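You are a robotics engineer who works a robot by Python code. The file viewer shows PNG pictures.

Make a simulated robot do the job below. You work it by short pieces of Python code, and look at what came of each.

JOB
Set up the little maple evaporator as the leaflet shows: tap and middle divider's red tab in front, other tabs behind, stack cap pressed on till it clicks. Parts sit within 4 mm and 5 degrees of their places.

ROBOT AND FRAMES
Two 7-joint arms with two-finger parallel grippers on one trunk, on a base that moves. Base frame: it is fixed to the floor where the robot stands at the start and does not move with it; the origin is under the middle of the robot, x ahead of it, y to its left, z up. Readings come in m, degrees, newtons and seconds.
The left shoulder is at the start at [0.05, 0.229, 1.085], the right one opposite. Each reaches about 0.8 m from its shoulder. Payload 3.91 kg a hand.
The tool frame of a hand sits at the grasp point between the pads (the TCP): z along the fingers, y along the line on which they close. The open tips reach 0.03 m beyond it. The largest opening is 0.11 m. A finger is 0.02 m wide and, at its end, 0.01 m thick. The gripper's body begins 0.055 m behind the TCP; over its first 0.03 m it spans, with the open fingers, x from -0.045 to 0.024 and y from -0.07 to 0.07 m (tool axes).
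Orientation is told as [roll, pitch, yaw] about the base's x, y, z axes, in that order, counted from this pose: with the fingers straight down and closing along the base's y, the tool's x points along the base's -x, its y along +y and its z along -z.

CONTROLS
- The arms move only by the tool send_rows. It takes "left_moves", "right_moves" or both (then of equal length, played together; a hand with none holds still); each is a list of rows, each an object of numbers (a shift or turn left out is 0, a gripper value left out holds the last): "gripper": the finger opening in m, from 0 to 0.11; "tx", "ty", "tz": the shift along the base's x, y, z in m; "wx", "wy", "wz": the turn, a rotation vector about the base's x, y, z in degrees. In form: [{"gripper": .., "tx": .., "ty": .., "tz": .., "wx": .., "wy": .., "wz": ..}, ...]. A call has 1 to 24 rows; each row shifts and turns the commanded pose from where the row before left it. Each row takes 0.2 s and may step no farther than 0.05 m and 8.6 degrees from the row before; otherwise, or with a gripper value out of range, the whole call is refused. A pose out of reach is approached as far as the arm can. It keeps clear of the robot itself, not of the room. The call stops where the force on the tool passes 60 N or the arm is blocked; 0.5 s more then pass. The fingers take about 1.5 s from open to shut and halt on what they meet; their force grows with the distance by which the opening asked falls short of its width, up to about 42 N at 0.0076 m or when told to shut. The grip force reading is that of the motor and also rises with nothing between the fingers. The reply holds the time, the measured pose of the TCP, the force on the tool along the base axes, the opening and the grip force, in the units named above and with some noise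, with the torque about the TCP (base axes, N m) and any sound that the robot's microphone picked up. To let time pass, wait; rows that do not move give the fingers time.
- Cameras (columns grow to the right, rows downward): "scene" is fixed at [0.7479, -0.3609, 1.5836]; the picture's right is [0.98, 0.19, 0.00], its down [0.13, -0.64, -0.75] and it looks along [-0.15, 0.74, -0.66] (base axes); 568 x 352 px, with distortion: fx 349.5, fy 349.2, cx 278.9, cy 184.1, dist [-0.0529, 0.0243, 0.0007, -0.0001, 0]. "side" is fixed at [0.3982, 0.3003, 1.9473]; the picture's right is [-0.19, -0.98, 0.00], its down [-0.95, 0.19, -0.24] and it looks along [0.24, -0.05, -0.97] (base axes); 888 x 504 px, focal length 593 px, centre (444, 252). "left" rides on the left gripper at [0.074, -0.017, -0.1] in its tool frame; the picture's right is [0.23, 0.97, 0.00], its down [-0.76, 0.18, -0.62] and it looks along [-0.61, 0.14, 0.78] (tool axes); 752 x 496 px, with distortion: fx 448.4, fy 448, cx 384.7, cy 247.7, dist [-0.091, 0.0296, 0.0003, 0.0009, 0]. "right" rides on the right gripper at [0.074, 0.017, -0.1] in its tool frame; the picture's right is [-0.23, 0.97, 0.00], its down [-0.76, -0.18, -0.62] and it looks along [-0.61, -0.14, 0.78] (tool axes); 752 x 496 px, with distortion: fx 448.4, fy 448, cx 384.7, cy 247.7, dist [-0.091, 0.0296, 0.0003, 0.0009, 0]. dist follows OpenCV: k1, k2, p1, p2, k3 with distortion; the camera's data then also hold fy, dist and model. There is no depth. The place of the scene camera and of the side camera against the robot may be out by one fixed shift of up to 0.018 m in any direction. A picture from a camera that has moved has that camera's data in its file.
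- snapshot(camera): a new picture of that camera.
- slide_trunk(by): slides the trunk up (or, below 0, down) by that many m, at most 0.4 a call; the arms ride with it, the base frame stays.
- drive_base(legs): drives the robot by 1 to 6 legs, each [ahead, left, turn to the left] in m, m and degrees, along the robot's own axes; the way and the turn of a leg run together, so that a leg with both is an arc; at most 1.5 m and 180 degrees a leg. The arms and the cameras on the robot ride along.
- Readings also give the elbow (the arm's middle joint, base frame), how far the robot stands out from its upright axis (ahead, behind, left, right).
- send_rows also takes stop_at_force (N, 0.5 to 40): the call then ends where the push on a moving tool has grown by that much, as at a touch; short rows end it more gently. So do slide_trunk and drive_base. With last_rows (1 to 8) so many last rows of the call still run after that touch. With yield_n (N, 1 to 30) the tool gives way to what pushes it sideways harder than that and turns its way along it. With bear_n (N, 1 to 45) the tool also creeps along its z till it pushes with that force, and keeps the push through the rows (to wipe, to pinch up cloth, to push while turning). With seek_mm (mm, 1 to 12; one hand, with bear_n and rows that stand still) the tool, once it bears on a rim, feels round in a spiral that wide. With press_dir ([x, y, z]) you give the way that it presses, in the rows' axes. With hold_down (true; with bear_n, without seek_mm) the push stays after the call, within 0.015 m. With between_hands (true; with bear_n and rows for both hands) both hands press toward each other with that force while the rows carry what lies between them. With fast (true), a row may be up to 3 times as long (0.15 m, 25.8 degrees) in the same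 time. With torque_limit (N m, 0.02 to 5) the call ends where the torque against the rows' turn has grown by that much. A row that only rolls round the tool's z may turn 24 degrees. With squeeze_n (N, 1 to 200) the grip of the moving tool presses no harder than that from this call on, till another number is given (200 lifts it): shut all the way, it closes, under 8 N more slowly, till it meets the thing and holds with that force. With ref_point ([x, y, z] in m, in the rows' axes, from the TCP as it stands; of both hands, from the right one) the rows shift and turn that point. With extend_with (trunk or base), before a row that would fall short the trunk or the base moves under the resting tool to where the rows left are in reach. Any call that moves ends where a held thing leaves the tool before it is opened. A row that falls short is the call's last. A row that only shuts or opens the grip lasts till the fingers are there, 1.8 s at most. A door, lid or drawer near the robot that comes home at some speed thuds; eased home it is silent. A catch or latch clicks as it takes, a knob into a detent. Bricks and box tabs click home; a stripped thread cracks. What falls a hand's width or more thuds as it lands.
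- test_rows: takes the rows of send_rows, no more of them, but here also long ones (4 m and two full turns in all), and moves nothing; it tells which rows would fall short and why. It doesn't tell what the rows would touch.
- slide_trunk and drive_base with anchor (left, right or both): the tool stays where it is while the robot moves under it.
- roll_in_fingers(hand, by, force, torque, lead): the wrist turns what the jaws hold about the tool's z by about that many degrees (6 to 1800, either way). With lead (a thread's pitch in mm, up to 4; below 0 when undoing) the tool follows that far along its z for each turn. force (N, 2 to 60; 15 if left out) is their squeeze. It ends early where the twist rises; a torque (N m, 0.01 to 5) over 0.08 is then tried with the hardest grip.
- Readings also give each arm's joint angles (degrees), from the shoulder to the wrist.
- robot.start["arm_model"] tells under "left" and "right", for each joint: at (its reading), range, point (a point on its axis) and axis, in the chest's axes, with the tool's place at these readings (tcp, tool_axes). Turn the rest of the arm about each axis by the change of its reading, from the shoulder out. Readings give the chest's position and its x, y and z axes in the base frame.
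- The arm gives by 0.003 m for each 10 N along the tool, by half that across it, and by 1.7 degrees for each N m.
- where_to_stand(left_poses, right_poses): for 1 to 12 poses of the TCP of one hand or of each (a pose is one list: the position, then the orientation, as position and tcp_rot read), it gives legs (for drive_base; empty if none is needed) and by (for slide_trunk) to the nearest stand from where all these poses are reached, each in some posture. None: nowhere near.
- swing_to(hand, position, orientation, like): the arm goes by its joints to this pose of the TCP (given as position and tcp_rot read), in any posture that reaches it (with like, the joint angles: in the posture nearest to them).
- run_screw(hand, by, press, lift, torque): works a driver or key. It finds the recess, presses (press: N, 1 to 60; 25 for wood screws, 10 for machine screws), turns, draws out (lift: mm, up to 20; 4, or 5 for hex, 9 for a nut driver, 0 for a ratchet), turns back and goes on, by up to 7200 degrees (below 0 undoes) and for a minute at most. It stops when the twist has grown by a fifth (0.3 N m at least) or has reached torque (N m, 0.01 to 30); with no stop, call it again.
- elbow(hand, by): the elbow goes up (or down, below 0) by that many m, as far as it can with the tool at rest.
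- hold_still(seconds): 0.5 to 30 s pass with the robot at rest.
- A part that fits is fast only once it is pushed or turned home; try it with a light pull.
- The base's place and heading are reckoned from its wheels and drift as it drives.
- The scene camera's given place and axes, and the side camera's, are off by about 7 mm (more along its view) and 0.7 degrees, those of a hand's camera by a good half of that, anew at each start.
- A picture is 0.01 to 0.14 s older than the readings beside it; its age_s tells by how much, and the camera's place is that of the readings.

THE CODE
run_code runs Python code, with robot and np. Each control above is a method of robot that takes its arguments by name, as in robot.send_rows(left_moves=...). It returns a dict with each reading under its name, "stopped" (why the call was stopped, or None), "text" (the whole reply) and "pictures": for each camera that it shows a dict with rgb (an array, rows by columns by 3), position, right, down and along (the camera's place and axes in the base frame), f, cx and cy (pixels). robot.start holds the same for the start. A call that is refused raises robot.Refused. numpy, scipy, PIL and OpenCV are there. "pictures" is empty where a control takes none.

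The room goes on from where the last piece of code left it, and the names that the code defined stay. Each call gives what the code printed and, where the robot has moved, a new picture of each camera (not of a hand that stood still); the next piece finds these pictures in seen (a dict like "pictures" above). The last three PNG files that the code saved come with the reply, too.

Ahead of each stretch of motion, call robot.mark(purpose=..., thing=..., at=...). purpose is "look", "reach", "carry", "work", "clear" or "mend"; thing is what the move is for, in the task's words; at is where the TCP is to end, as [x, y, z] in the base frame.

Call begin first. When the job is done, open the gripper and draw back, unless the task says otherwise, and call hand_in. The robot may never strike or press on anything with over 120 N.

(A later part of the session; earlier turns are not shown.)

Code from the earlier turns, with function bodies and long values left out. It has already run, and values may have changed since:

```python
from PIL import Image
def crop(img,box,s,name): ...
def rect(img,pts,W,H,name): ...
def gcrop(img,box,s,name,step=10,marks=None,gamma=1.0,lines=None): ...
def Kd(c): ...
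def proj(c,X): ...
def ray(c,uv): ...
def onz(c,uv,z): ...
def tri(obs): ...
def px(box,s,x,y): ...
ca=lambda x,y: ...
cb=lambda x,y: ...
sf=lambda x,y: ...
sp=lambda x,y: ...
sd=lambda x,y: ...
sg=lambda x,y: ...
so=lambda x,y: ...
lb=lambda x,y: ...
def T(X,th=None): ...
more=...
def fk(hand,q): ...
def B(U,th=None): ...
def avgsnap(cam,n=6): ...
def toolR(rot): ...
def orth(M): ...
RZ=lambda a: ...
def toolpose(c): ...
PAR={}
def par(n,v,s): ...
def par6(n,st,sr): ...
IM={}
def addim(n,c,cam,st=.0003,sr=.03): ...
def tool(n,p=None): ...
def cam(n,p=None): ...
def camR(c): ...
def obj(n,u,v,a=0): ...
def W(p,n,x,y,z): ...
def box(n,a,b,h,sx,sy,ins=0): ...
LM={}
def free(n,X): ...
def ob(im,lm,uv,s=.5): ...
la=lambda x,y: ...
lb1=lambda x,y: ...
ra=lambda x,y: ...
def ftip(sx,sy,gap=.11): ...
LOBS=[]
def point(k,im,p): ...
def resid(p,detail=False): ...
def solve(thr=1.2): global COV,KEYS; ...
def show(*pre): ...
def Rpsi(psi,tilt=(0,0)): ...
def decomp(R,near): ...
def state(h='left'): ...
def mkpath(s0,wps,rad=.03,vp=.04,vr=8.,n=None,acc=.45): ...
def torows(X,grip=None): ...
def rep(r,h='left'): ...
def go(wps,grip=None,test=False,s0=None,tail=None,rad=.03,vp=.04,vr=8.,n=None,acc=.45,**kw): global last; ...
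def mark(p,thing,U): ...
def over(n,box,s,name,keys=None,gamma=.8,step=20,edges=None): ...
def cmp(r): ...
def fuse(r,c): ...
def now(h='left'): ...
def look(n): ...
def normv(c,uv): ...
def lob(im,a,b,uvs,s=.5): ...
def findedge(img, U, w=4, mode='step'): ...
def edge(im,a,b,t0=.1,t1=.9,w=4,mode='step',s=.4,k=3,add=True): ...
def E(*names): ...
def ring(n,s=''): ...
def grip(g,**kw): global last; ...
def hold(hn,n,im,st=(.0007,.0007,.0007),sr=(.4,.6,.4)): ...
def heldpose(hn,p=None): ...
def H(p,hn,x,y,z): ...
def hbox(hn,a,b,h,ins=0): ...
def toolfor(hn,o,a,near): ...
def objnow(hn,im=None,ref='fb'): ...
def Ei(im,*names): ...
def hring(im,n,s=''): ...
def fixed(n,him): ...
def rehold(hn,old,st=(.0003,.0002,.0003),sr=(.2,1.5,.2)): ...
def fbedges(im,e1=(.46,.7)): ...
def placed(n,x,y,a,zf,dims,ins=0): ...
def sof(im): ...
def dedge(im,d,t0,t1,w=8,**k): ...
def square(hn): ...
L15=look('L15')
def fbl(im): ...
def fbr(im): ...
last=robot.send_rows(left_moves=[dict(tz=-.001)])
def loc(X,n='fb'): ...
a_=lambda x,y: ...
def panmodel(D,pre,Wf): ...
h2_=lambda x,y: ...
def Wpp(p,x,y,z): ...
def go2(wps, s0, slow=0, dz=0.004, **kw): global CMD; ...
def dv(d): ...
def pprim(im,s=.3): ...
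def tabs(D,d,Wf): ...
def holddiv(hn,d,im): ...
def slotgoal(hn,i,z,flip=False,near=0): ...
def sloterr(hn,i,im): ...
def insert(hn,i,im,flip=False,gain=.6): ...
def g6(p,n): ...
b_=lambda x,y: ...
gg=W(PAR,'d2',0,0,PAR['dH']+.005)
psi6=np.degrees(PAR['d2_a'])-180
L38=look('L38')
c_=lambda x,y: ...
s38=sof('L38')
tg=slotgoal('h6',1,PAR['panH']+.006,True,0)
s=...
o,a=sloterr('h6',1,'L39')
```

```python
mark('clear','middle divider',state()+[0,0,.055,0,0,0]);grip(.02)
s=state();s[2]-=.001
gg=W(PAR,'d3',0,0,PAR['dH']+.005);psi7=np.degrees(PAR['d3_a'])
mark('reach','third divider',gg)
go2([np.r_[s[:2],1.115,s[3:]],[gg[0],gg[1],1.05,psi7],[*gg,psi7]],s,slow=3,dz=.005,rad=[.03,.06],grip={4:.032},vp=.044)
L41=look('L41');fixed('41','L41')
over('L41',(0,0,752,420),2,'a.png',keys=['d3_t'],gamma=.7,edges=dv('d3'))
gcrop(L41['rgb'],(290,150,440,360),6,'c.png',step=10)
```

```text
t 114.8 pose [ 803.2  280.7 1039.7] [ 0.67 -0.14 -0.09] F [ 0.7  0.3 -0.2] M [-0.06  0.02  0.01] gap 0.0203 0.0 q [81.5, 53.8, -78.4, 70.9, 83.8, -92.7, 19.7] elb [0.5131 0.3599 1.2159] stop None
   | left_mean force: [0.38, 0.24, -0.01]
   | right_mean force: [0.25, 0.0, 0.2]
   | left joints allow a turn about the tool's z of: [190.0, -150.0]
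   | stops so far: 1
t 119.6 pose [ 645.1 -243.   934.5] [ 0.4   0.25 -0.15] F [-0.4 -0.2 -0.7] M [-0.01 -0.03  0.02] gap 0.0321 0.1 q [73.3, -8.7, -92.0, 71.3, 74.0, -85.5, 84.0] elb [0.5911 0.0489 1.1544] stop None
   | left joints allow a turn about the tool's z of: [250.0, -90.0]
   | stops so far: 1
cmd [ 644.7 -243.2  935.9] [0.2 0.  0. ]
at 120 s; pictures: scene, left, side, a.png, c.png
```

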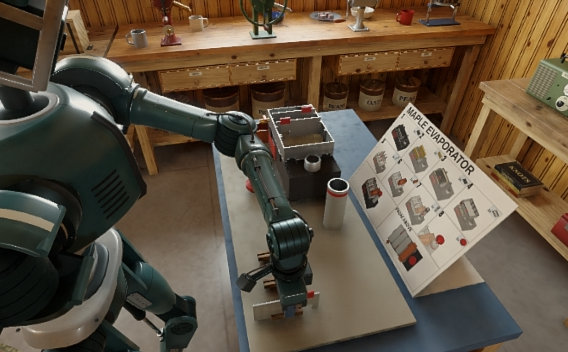

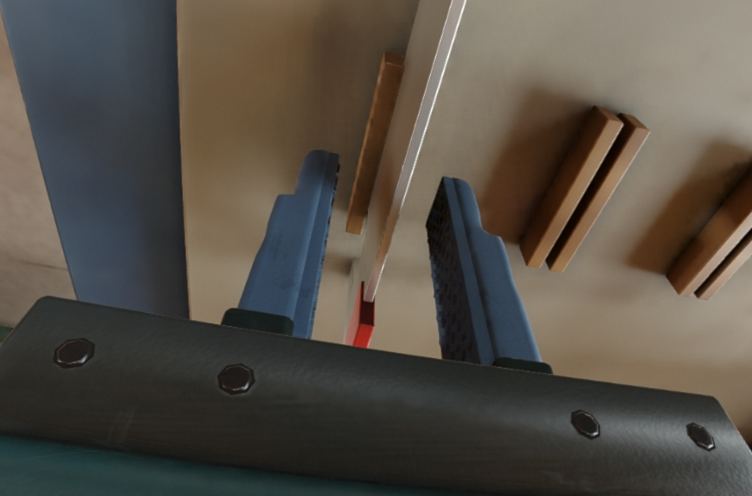

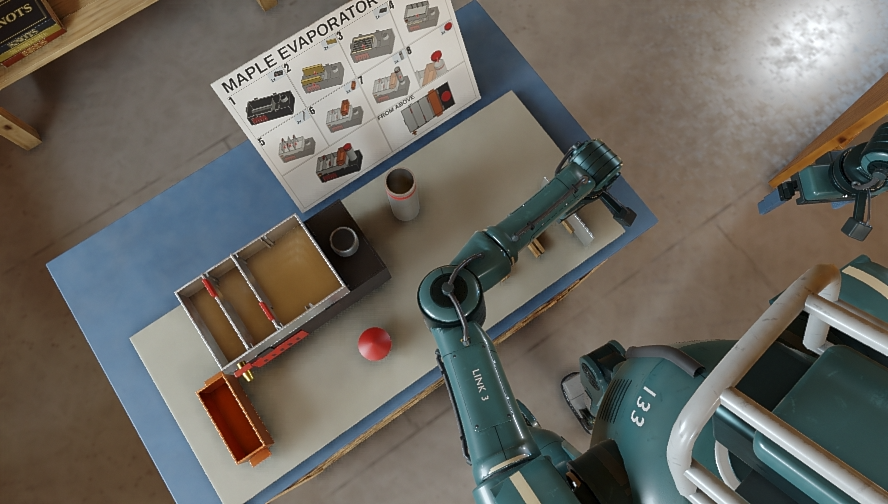

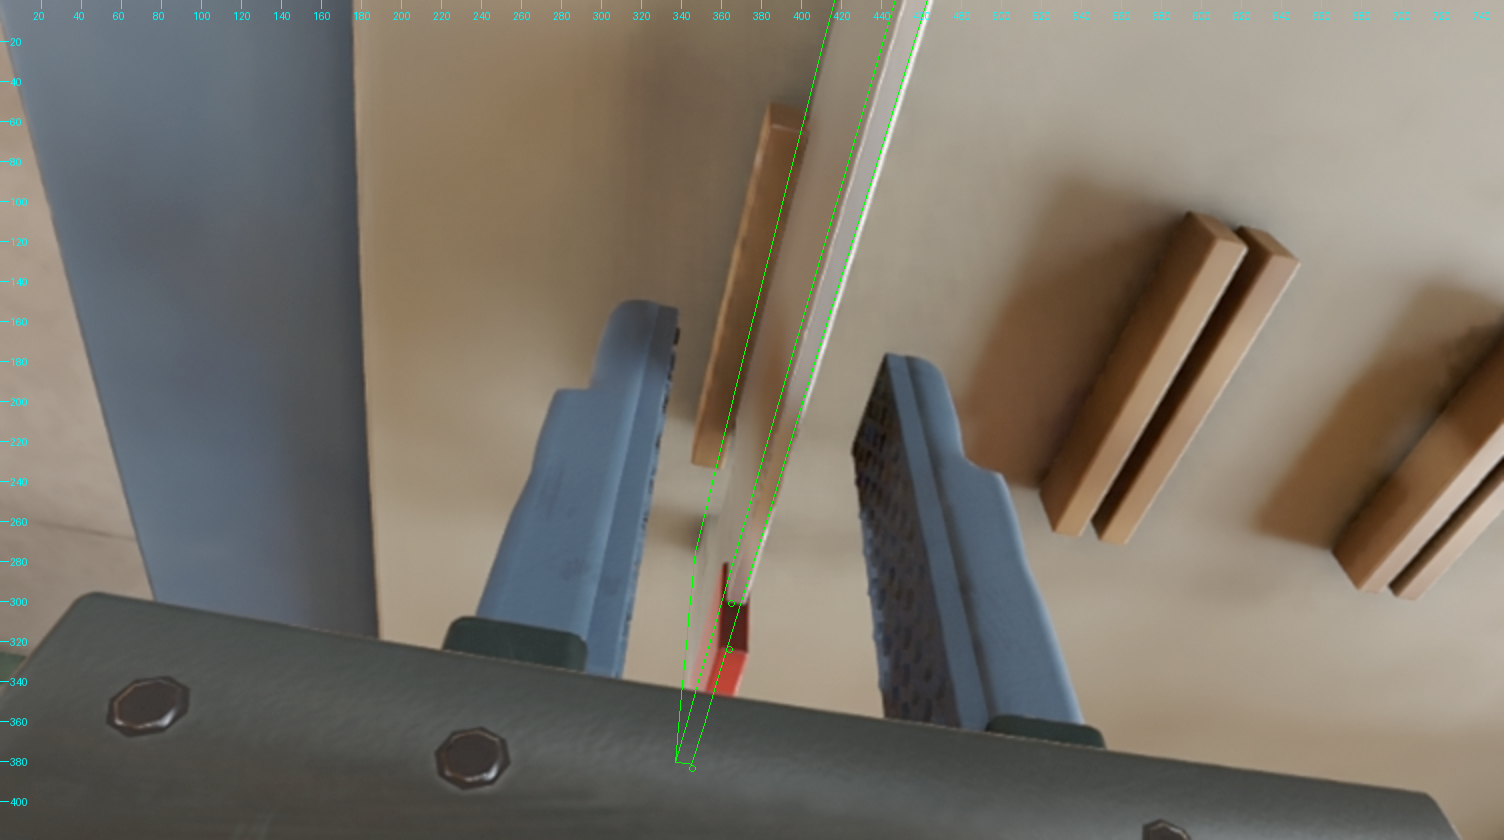

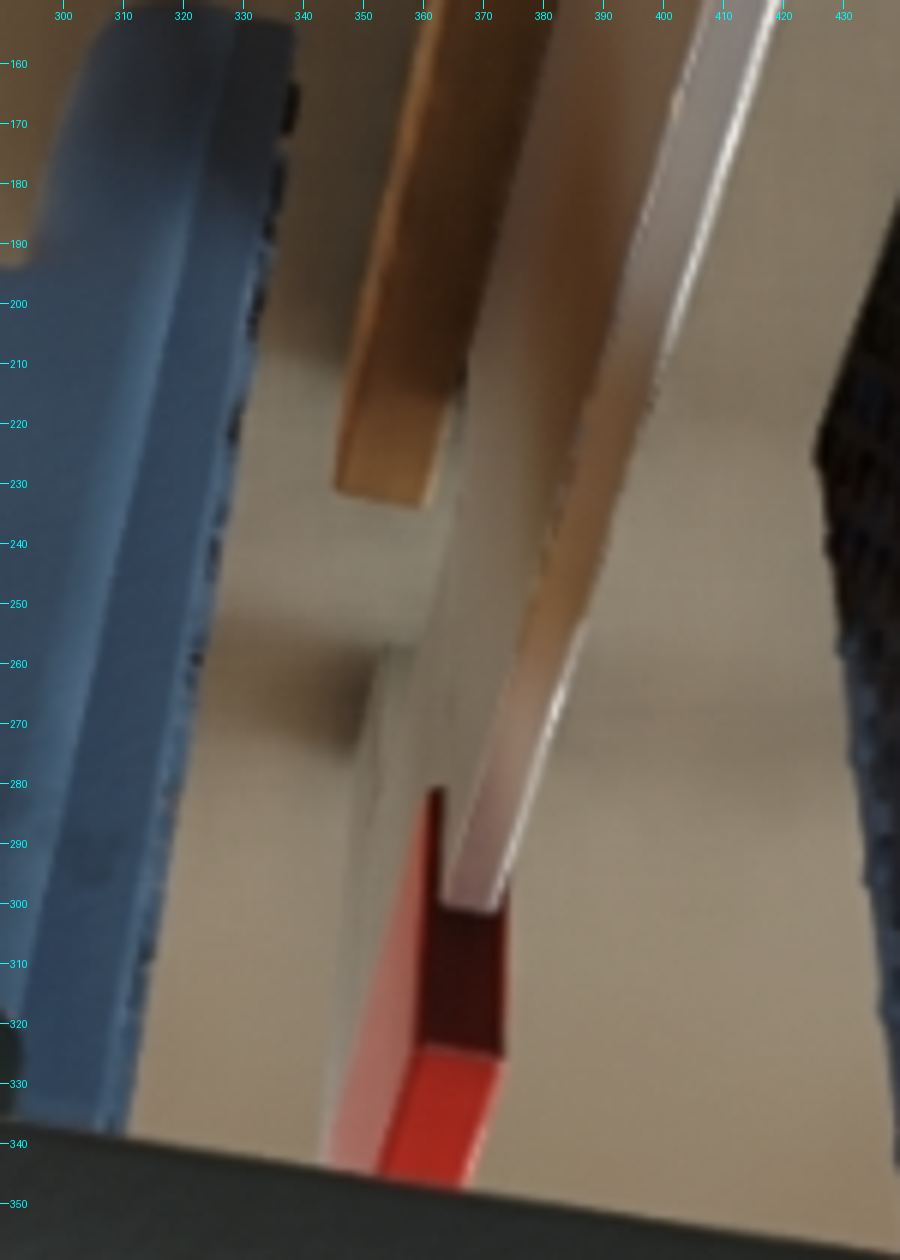

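```python
c_=lambda x,y:px((290,150),6,x,y)
ob('L41','d3_tj',c_(469,909),.5);ob('L41','d3_tn',c_(461,1051),.5);edge('L41','d3_FL','d3_BL',.15,.5,w=4,mode='up');pprim('S41')
solve();s41=sof('L41')
grip(0)
holddiv('h7','d3','L41')
tg=slotgoal('h7',2,PAR['panH']+.006);print(tg)
if .0015<last['left_finger_gap']<.005:
    s=.5*(s41+CMD)
    mark('carry','third divider',slotgoal('h7',2,.003))
    go2([np.r_[s[:2],1.13,s[3:]],np.r_[tg[:2],1.135,tg[3:]],tg],s,slow=4,dz=.003,rad=[.12,.03],vp=.046)
    L42=look('L42');fixed('42','L42');print(sloterr('h7',2,'L42'))
    over('L42',(0,0,752,420),2,'a.png',keys=['pps'],gamma=.7,edges=ring('ppo')+ring('ppi')+hring('L42','h7','b'))
    over('C42',(250,60,350,180),10,'b.png',keys=[],gamma=.7,edges=hring('C42','h7','b')+hring('C42','h7'))
```

```text
L41 d3_FL d3_BL off -2.9 slope 0.4 inl 24/30
S41 pp_FR pp_BR off 0.0 slope -0.2 inl 30/30
S41 pp_FL pp_BL off 0.1 slope -0.2 inl 30/30
S41 pp_FR pp_FL off 0.1 slope -0.1 inl 30/30
S41 pp_BR pp_BL off 0.5 slope -0.1 inl 30/30
rms 0.6237214939468112
   S0 d1_B [-0.5 -1.3]
   L1 pre_BR [-1.6  1. ]
   L1 cap [ 1.6 -1. ]
   L14 pre_FRb [-0.7  1.2]
   L33 d2_tn [-1.4  0.4]
   L39 ppo_FR-ppo_FL [1.2 1.1 0.9]
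   L39 pp_FR-pp_BR [ 1.3  0.6 -0.2]
t 120.5 pose [ 645.  -242.9  934.4] [ 0.39  0.25 -0.16] F [ 0.1 -0.1 -0.6] M [-0.01 -0.03  0.03] gap 0.0024 41.7 q [73.3, -8.7, -92.0, 71.3, 74.0, -85.5, 84.0] elb [0.5911 0.0489 1.1544] stop None
   | left_mean force: [0.19, 0.11, 0.07]
   | right_mean force: [-0.01, -0.11, 0.05]
   | left joints allow a turn about the tool's z of: [250.0, -90.0]
   | stops so far: 1
held [ 0.7395  0.2311 63.5768]
[ 0.8036  0.2265  1.09    0.4998  0.0014 -0.1566]
t 125.2 pose [ 803.9  227.1 1089.7] [ 0.41  0.23 -0.14] F [-0.1  1.2 -0.7] M [ 0.    0.03 -0.01] gap 0.0023 41.9 q [89.5, 50.0, -82.1, 74.8, 87.5, -97.1, 27.7] elb [0.5328 0.3458 1.2421] stop None
   | left joints allow a turn about the tool's z of: [200.0, -140.0]
   | stops so far: 1
cmd [ 803.6  226.5 1090. ] [ 0.5   0.   -0.16]
(array([ 0.3178,  0.9017, 55.4755]), array([-0.0921,  0.2289,  0.0126]))
at 125 s; pictures: scene, left, side, a.png, b.png
```

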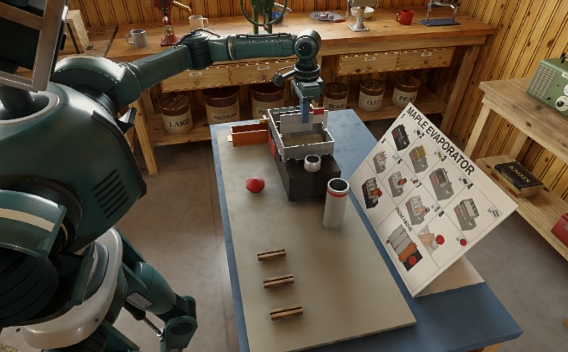

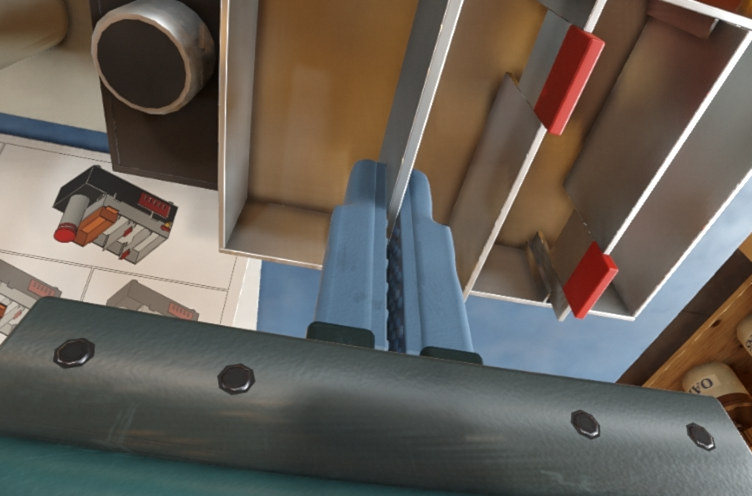

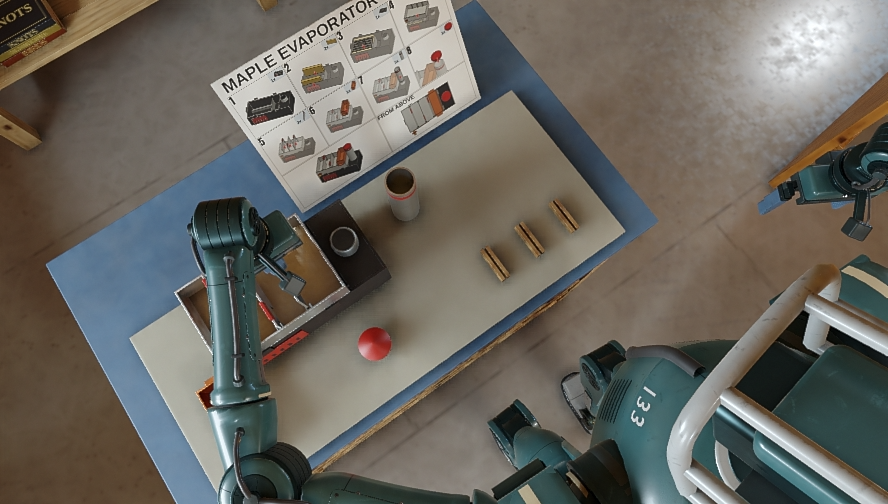

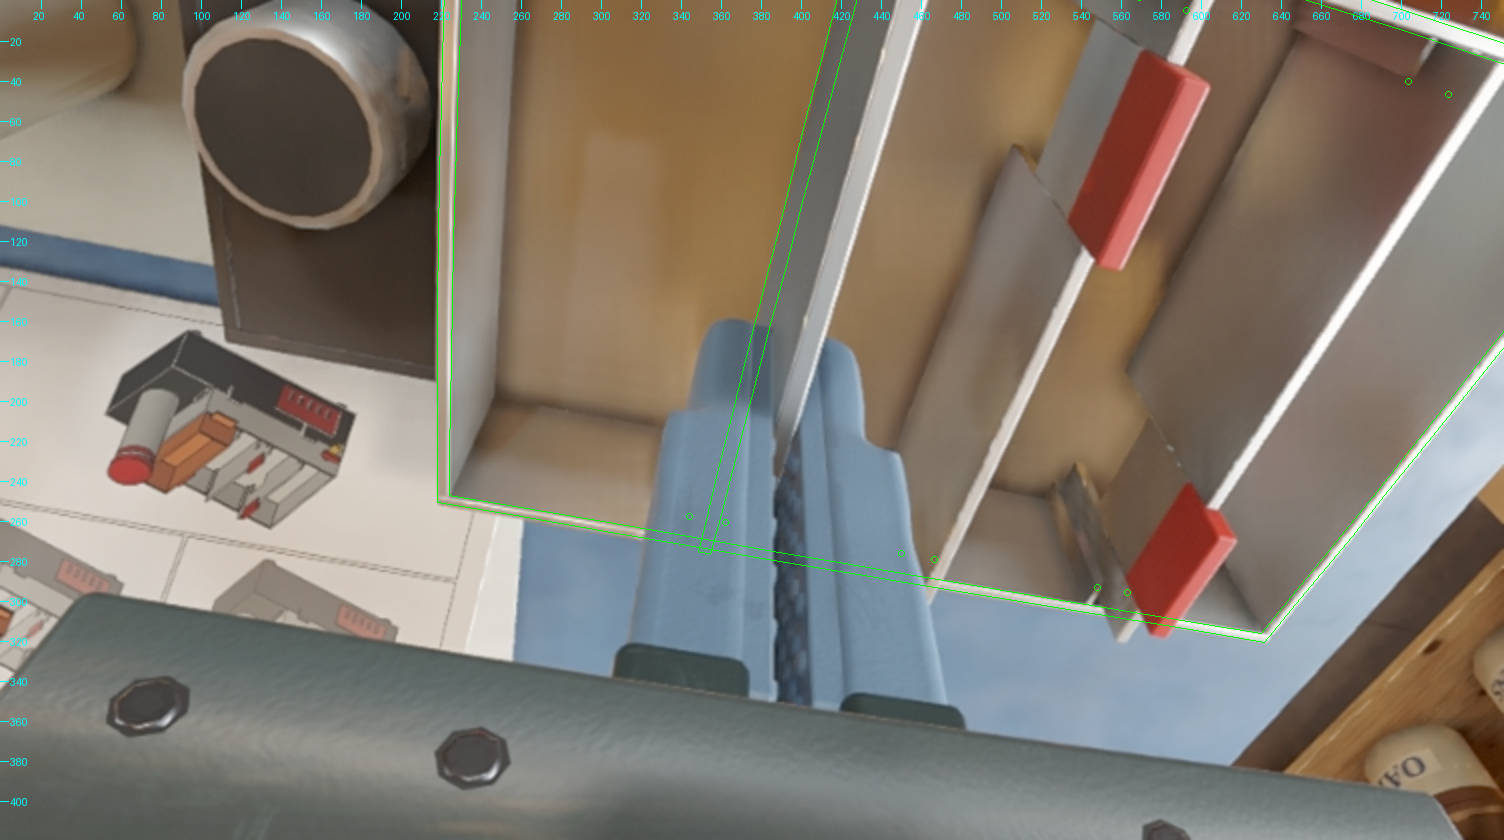

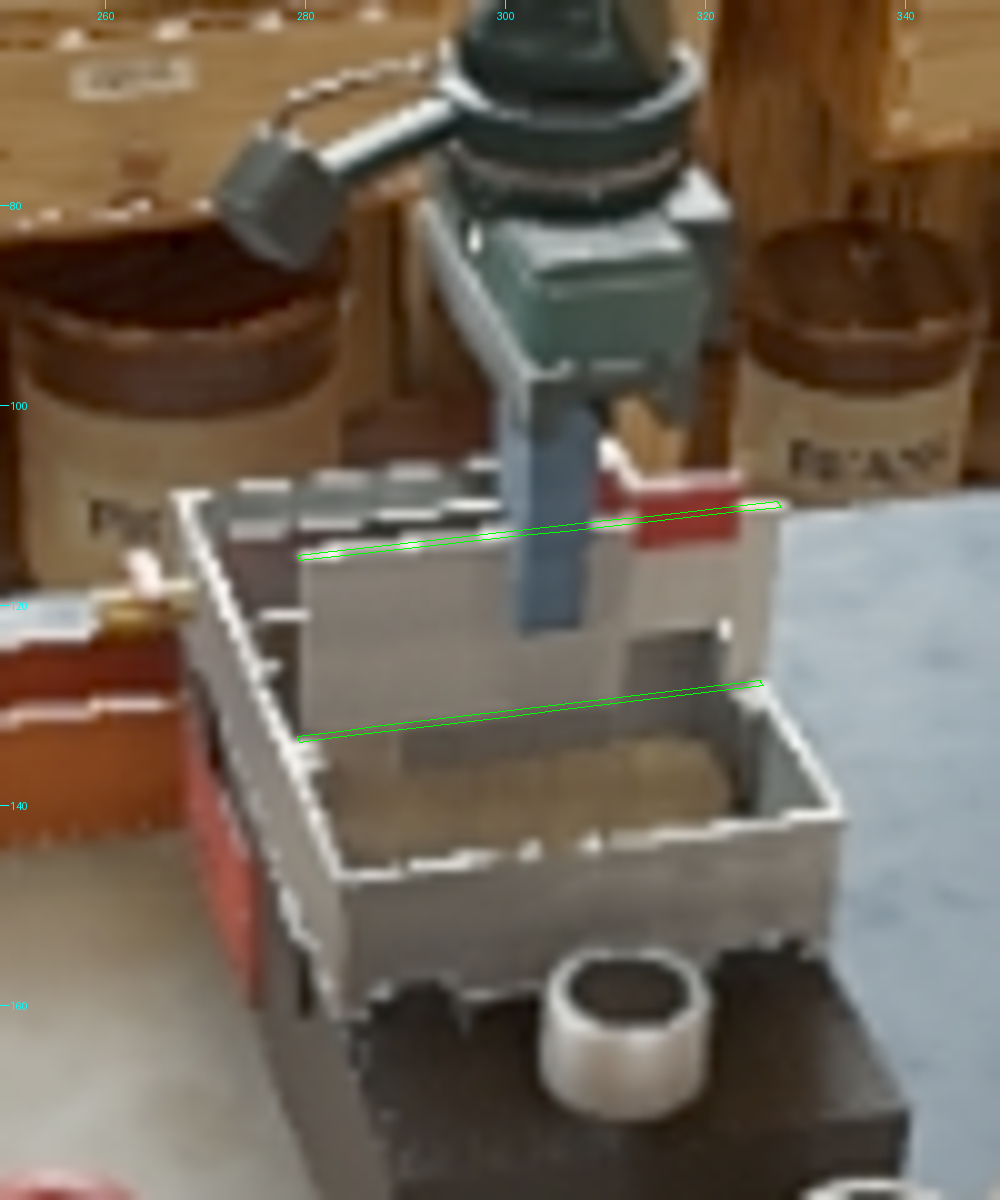

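```python
LOBS[:]=[o for o in LOBS if not(o[0]=='L39' and o[1]=='pp_FR')]
edge('L42','ppo_FR','ppo_FL',.8,.98,w=2.5,s=.6);edge('L42','pp_FR','pp_FL',.3,.48,w=2,mode='ridge',k=2,s=.6);edge('L42','ppo_FL','ppo_BL',.3,.8,w=3,s=.6)
ob('L42','ppo_FR',h2_(1266,642),.7);ob('L42','fb_BR',h2_(225,342),.7)
solve();o,a=sloterr('h7',2,'L42');print(o,a)
if np.abs(o[:2]).max()<1.5:
    insert('h7',2,'L42',gain=.45)
    L43=look('L43');fixed('43','L43');print(sloterr('h7',2,'L43'))
    over('C43',(250,60,350,180),10,'b.png',keys=[],gamma=.7,edges=hring('C43','h7'))
Image.fromarray(L42['rgb']).crop((35,150,195,280)).rotate(180).resize((1440,1170),Image.LANCZOS).save('a.png')
gcrop(L42['rgb'],(80,0,230,130),9,'c.png',step=10)
```

```text
L42 ppo_FR ppo_FL off 1.7 slope -0.2 inl 24/30
L42 pp_FR pp_FL off 0.6 slope 0.2 inl 24/30
L42 ppo_FL ppo_BL off -1.1 slope -0.8 inl 26/26
rms 0.6115833807676824
   S0 d1_B [-0.5 -1.3]
   L1 pre_BR [-1.6  1. ]
   L1 cap [ 1.5 -1. ]
   L14 pre_FRb [-0.7  1.2]
   L33 d2_tn [-1.4  0.4]
[ 1.0783  1.2138 55.4033] [-0.0598  0.2041  0.0055]
corr [-0.0011 -0.001  -0.0027  0.0601 -0.2039 -0.0071]
t 128.6 pose [ 803.3  226.5 1038.2] [ 0.4   0.24 -0.19] F [-0.4 -0.5  0.6] M [-0.01 -0.01  0.02] gap 0.0023 42.3 q [85.1, 50.6, -84.7, 76.0, 86.4, -90.6, 28.3] elb [0.5277 0.3483 1.2289] stop stopped in row 13 (left hand): the force on the tool changed by as much as was asked; the commanded pose now lies on the row's line, as far along as the tool got
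   | left joints allow a turn about the tool's z of: [200.0, -140.0]
   | stops so far: 1
   | stopped in row 13 (left hand): the force on the tool changed by as much as was asked; the commanded pose now lies on the row's line, as far along as the tool got
(array([-0.089 ,  0.4068,  3.9565]), array([-0.0416,  0.2392, -0.0367]))
at 129 s; pictures: scene, left, side, b.png, a.png, c.png
```

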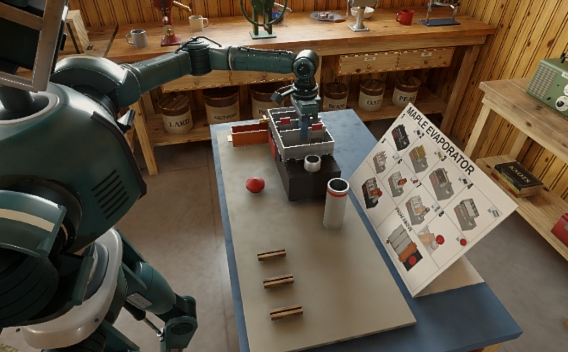

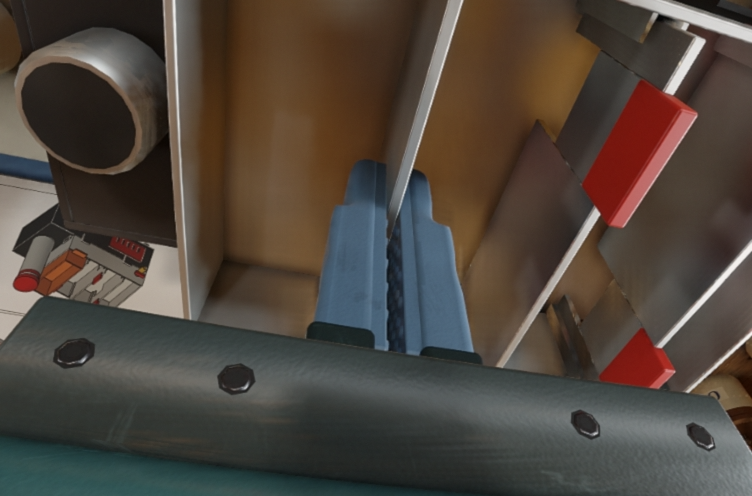

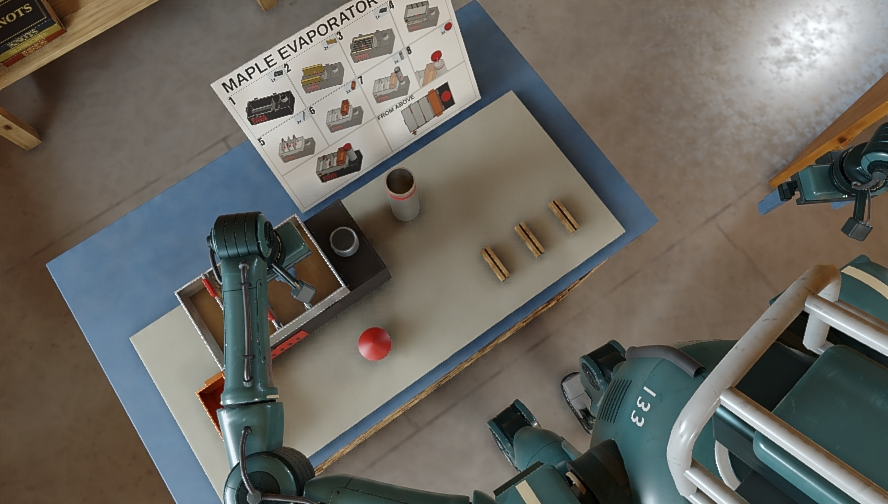

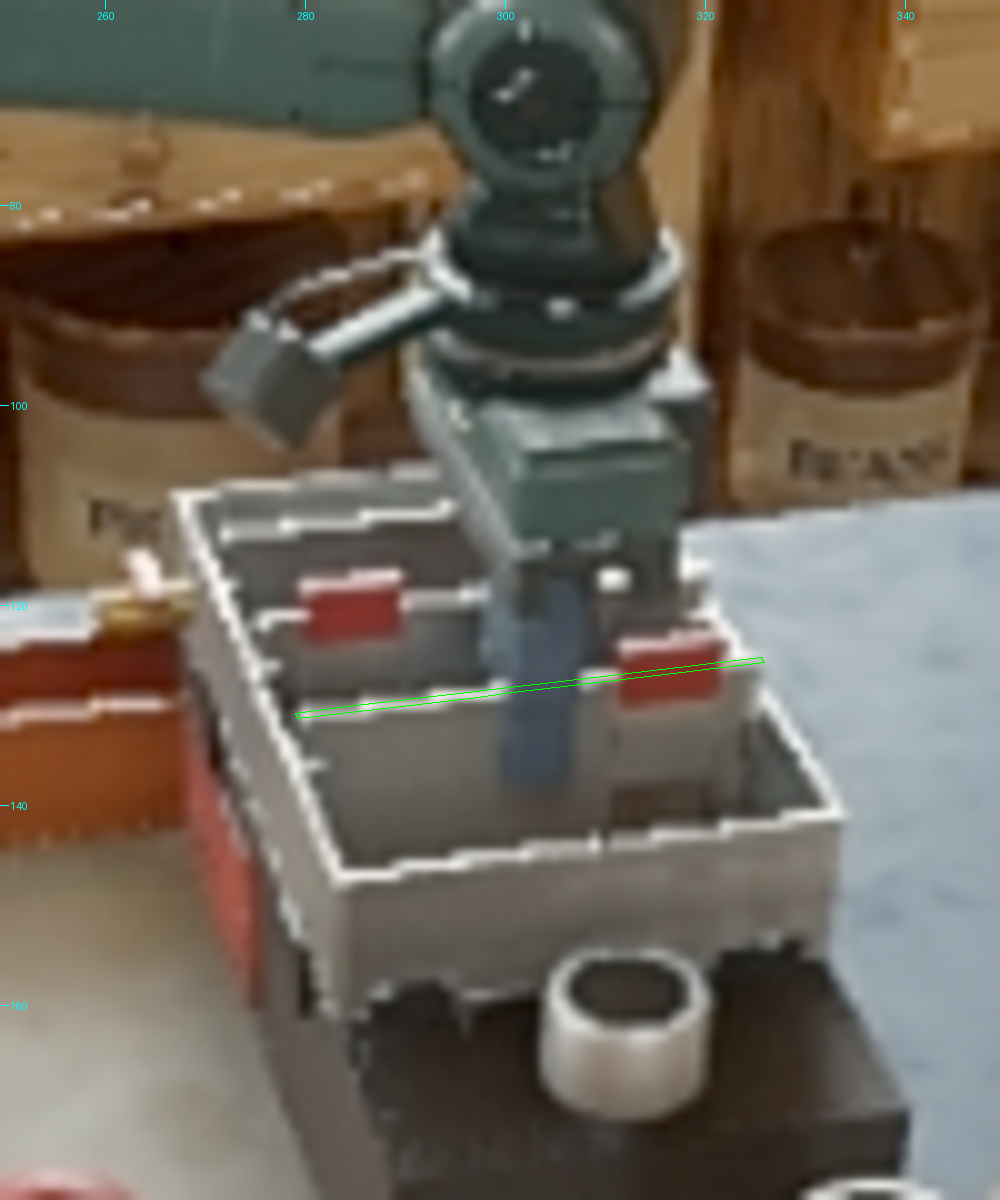

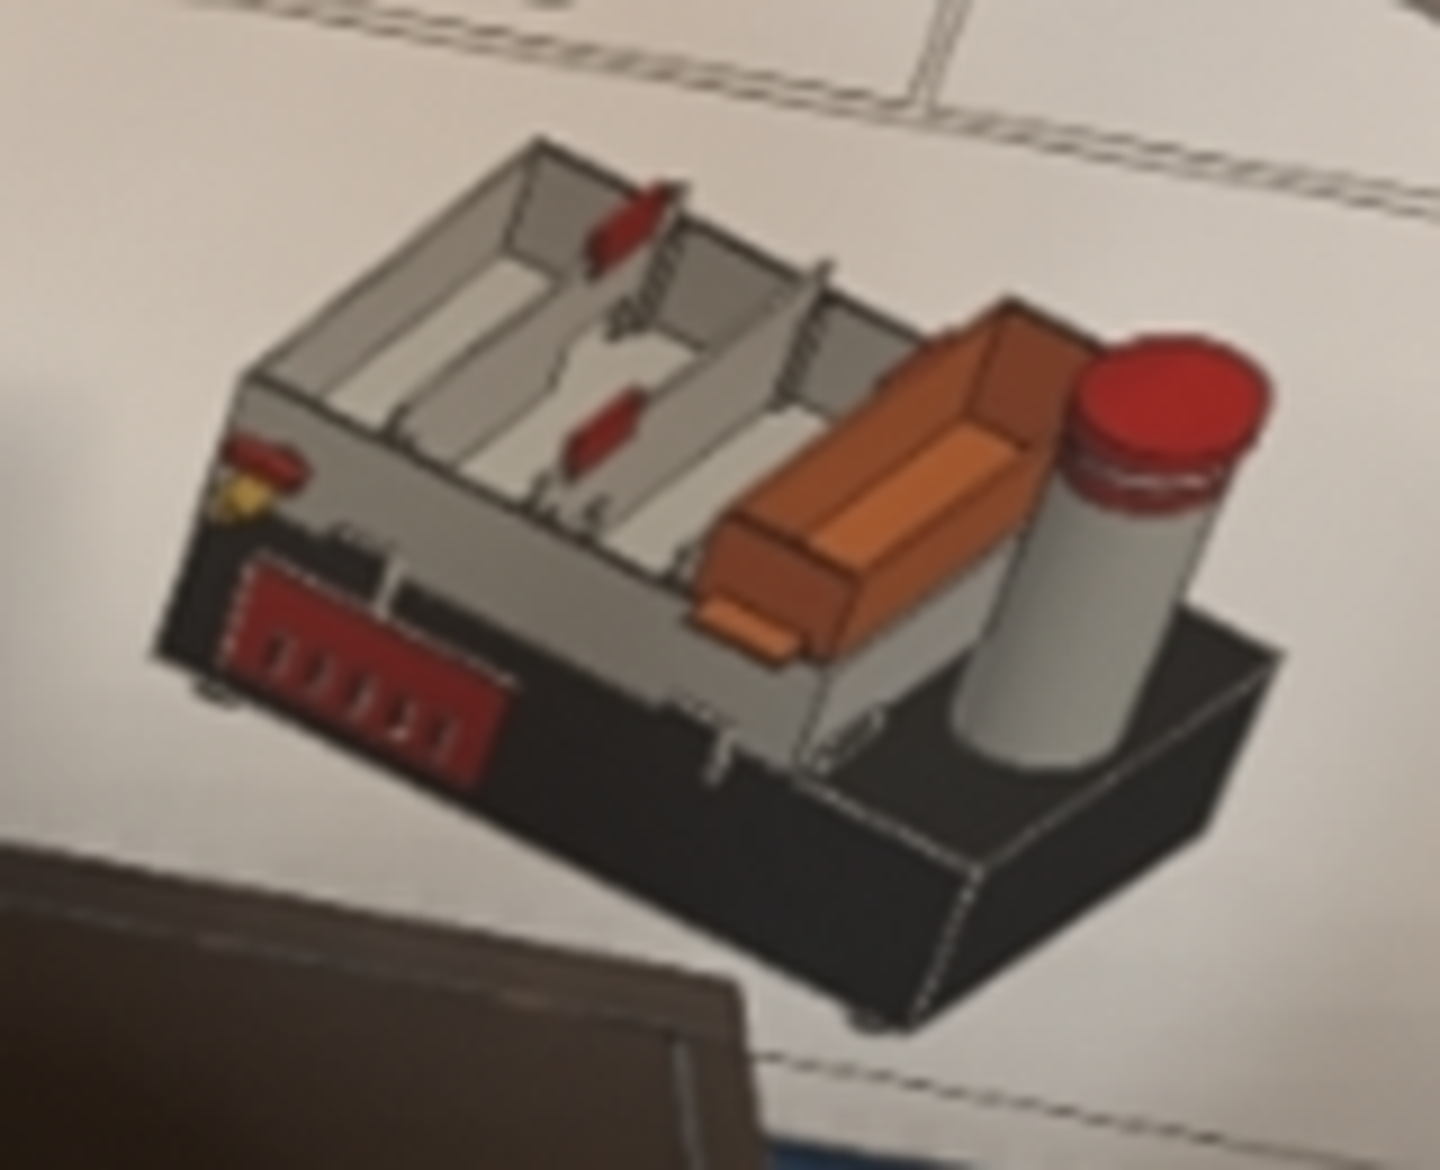

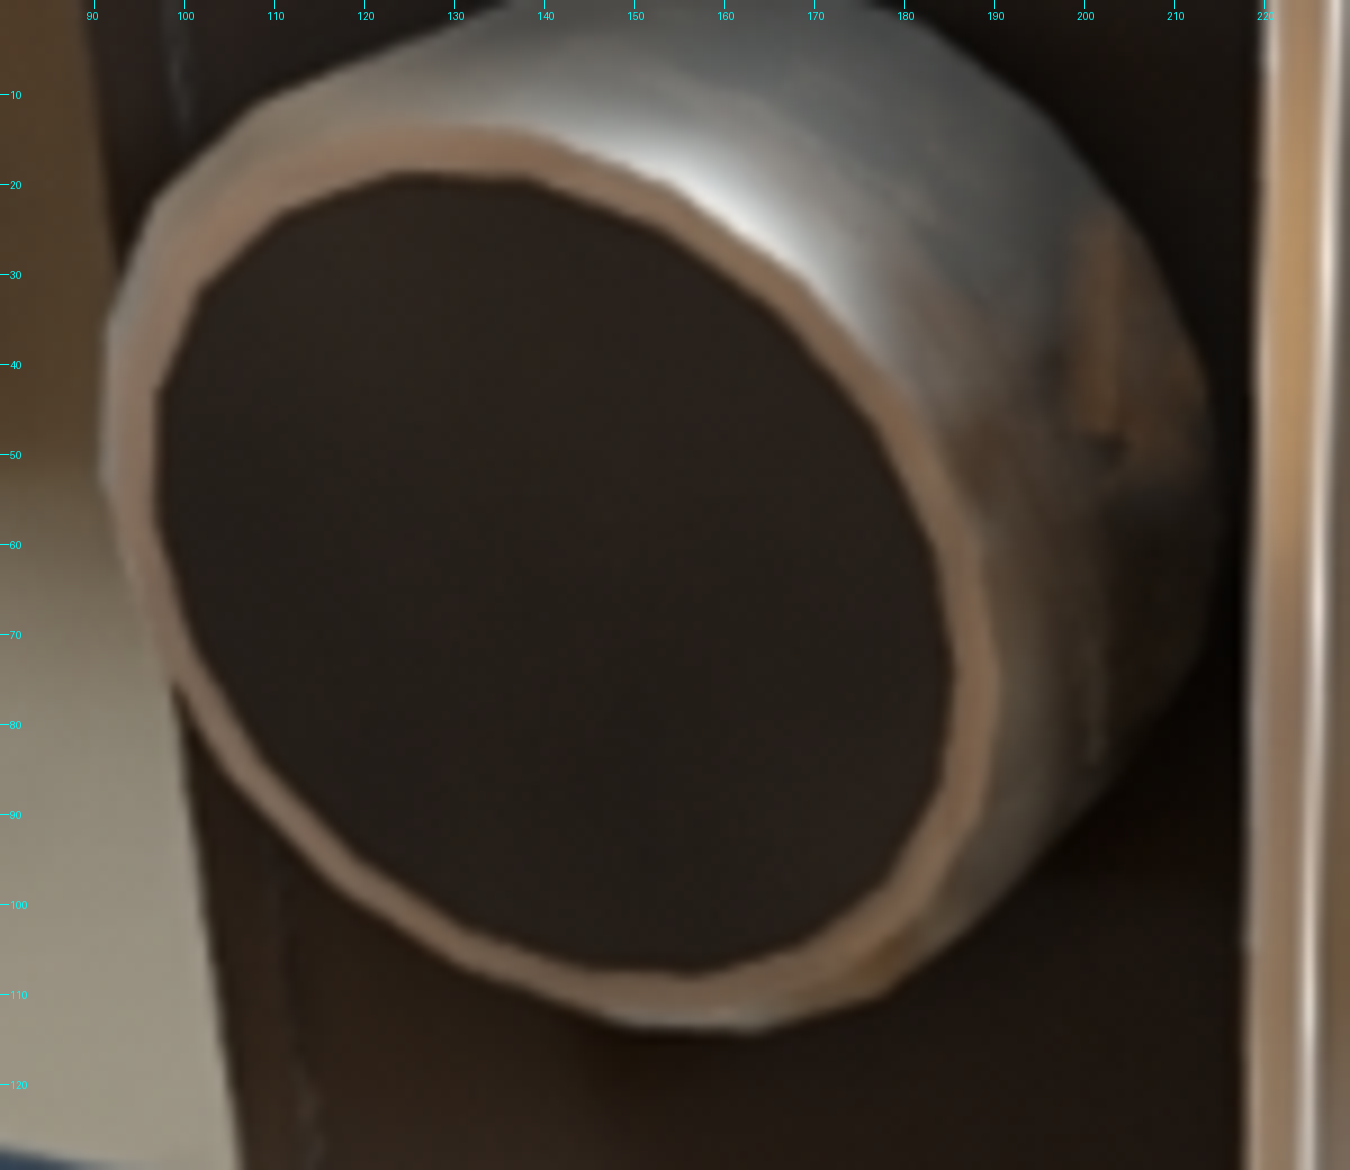

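```python
mark('clear','third divider',state()+[0,0,.055,0,0,0]);grip(.02)
cS,cC=cam('S0'),cam('C0')
for nm,a,b in(('lever a',sp(940,172),cb(1358,806)),('lever b',sp(853,230),cb(1315,722)),('tip',sp(853,165),cb(1395,772))):
    X,e=tri([(cS,a),(cC,b)]);l=loc(X,'pan')/1000;print(nm,l,Wpp(PAR,*l),e)
for k in('pre_lugR','pre_lugL'): print(k,loc(tri([(cS,more[k][0]),(cC,more[k][1])])[0],'pre'))
show('pre')
gcrop(L15['rgb'],(370,260,590,390),6,'a.png',step=10)
gcrop(IM['S5']['rgb'],(110,170,270,320),7,'b.png',step=10)
```

```text
t 129.1 pose [ 803.2  226.5 1038.2] [ 0.4   0.24 -0.19] F [0.5 0.8 0.5] M [ 0.02 -0.04  0.02] gap 0.02 0.1 q [85.1, 50.6, -84.7, 76.0, 86.4, -90.6, 28.3] elb [0.5277 0.3483 1.2289] stop None
   | left_mean force: [0.14, 0.4, 0.11]
   | right_mean force: [0.14, 0.03, 0.38]
   | left joints allow a turn about the tool's z of: [200.0, -140.0]
   | stops so far: 1
lever a [ 0.089  -0.1037  0.0334] [0.7127 0.3776 1.004 ] [array([0.1, 0.2]), array([ 0.2, -0.1])]
lever b [ 0.0895 -0.0763  0.0325] [0.7123 0.3502 1.0032] [array([0., 0.]), array([ 0., -0.])]
tip [ 0.1087 -0.0909  0.0227] [0.6931 0.3647 0.9933] [array([-0.1, -0.2]), array([-0.2,  0.1])]
pre_lugR [-85.0057 -19.3514  22.464 ]
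pre_lugL [-84.808   15.8841  24.2006]
pre_u=674.75±0.28 pre_v=440.57±0.41 pre_a=0.14±0.20 preL=139.55±0.45 preW=52.59±0.50 preH=54.05±0.62
at 129 s; pictures: scene, left, side, a.png, b.png
```

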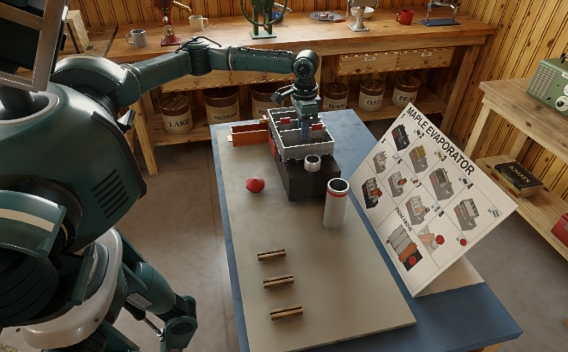

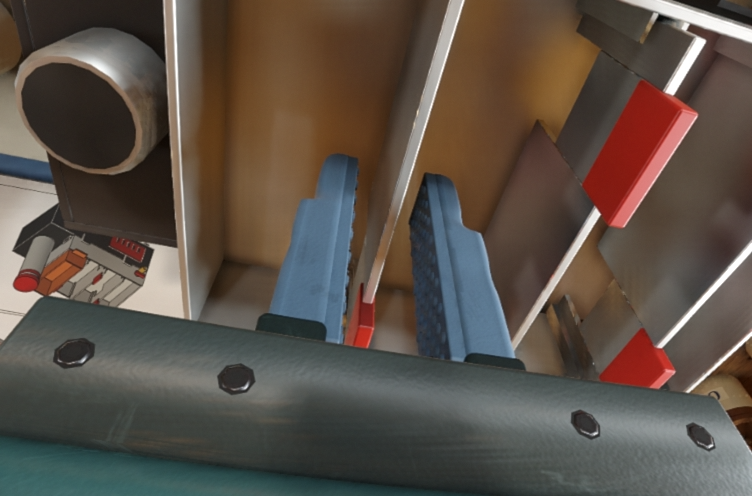

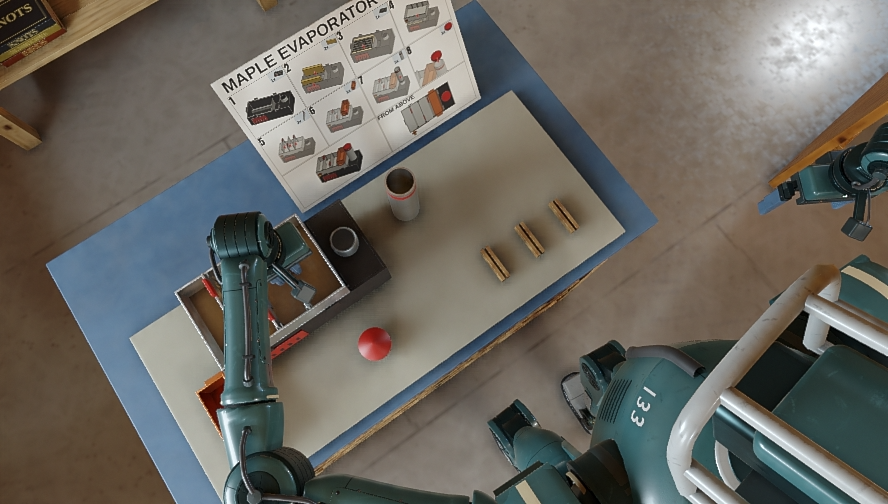

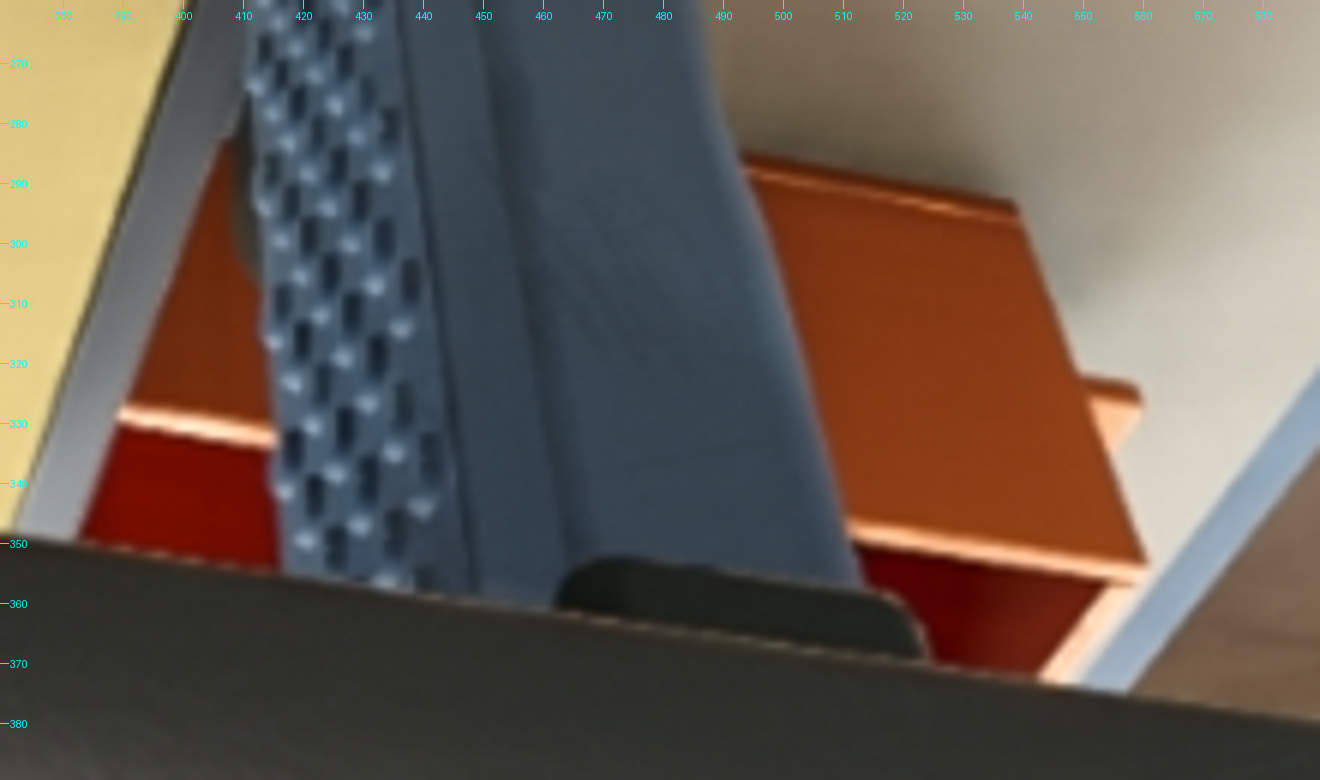

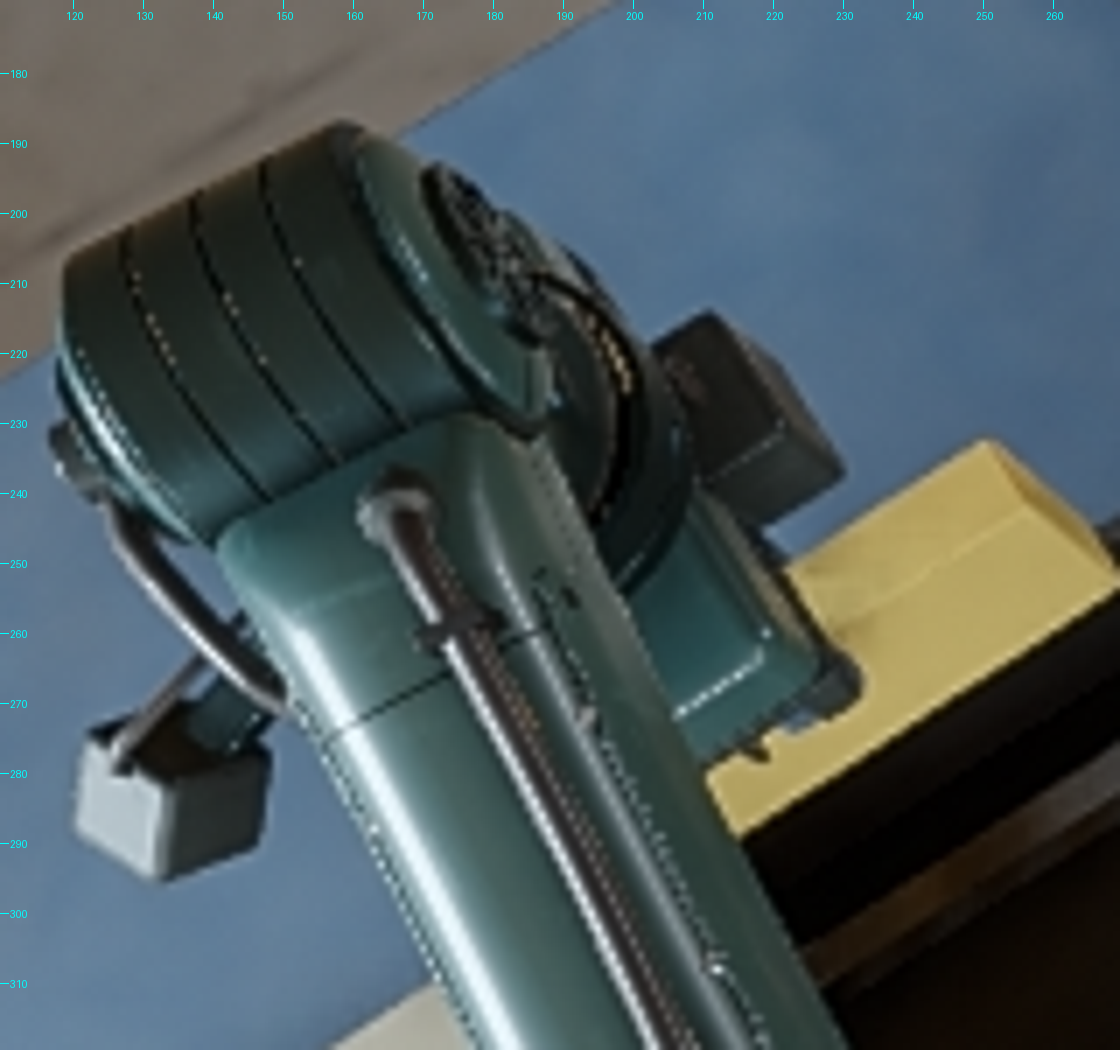

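```python
gg=W(PAR,'pre',-.018,0,PAR['preH']+.015);psi8=np.degrees(PAR['pre_a'])
s=state();s[2]-=.0005
mark('reach','preheater',gg)
go2([np.r_[s[:2],1.11,s[3:]],[gg[0],gg[1],1.11,psi8],[gg[0],gg[1],gg[2]+.045,psi8]],s,slow=2,dz=.005,rad=[.02,.06],grip={3:.075},vp=.042)
L44=look('L44');fixed('44','L44')
par('preT',.003,.001)
def premodel(D,n,Wf):
    for nm,sx,sy in(('FR',-1,-1),('FL',-1,1),('BR',1,-1),('BL',1,1)):
        for q,k in(('',.5),('o',0),('i',1)):
            D[f'{n}{q}_{nm}']=lambda p,sx=sx,sy=sy,k=k:Wf(p,sx*(p['preL']/2-k*p['preT']),sy*(p['preW']/2-k*p['preT']),p['preH'])
        D[f'{n}_{nm}b']=lambda p,sx=sx,sy=sy:Wf(p,sx*p['preL']/2,sy*p['preW']/2,0)
premodel(LM,'pre',lambda p,x,y,z:W(p,'pre',x,y,z))
over('L44',(0,0,752,420),2,'a.png',keys=[],gamma=.7,edges=ring('preo')+ring('prei')+E('fb_FLb','fb_FL'))
over('S44',(160,190,400,400),6,'c.png',keys=[],gamma=.7)
```

```text
t 132.4 pose [656.8 440.6 985.3] [ 0.43 -0.22  0.16] F [ 0.2 -0.1 -0.6] M [ 0.01 -0.02  0.02] gap 0.0747 0.1 q [73.5, 85.6, -84.3, 85.9, 89.7, -79.4, 3.4] elb [0.3615 0.4377 1.2293] stop None
   | left joints allow a turn about the tool's z of: [170.0, -170.0]
   | stops so far: 1
cmd [656.8 440.5 984.9] [0.14 0.   0.  ]
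at 132 s; pictures: scene, left, side, a.png, c.png
```

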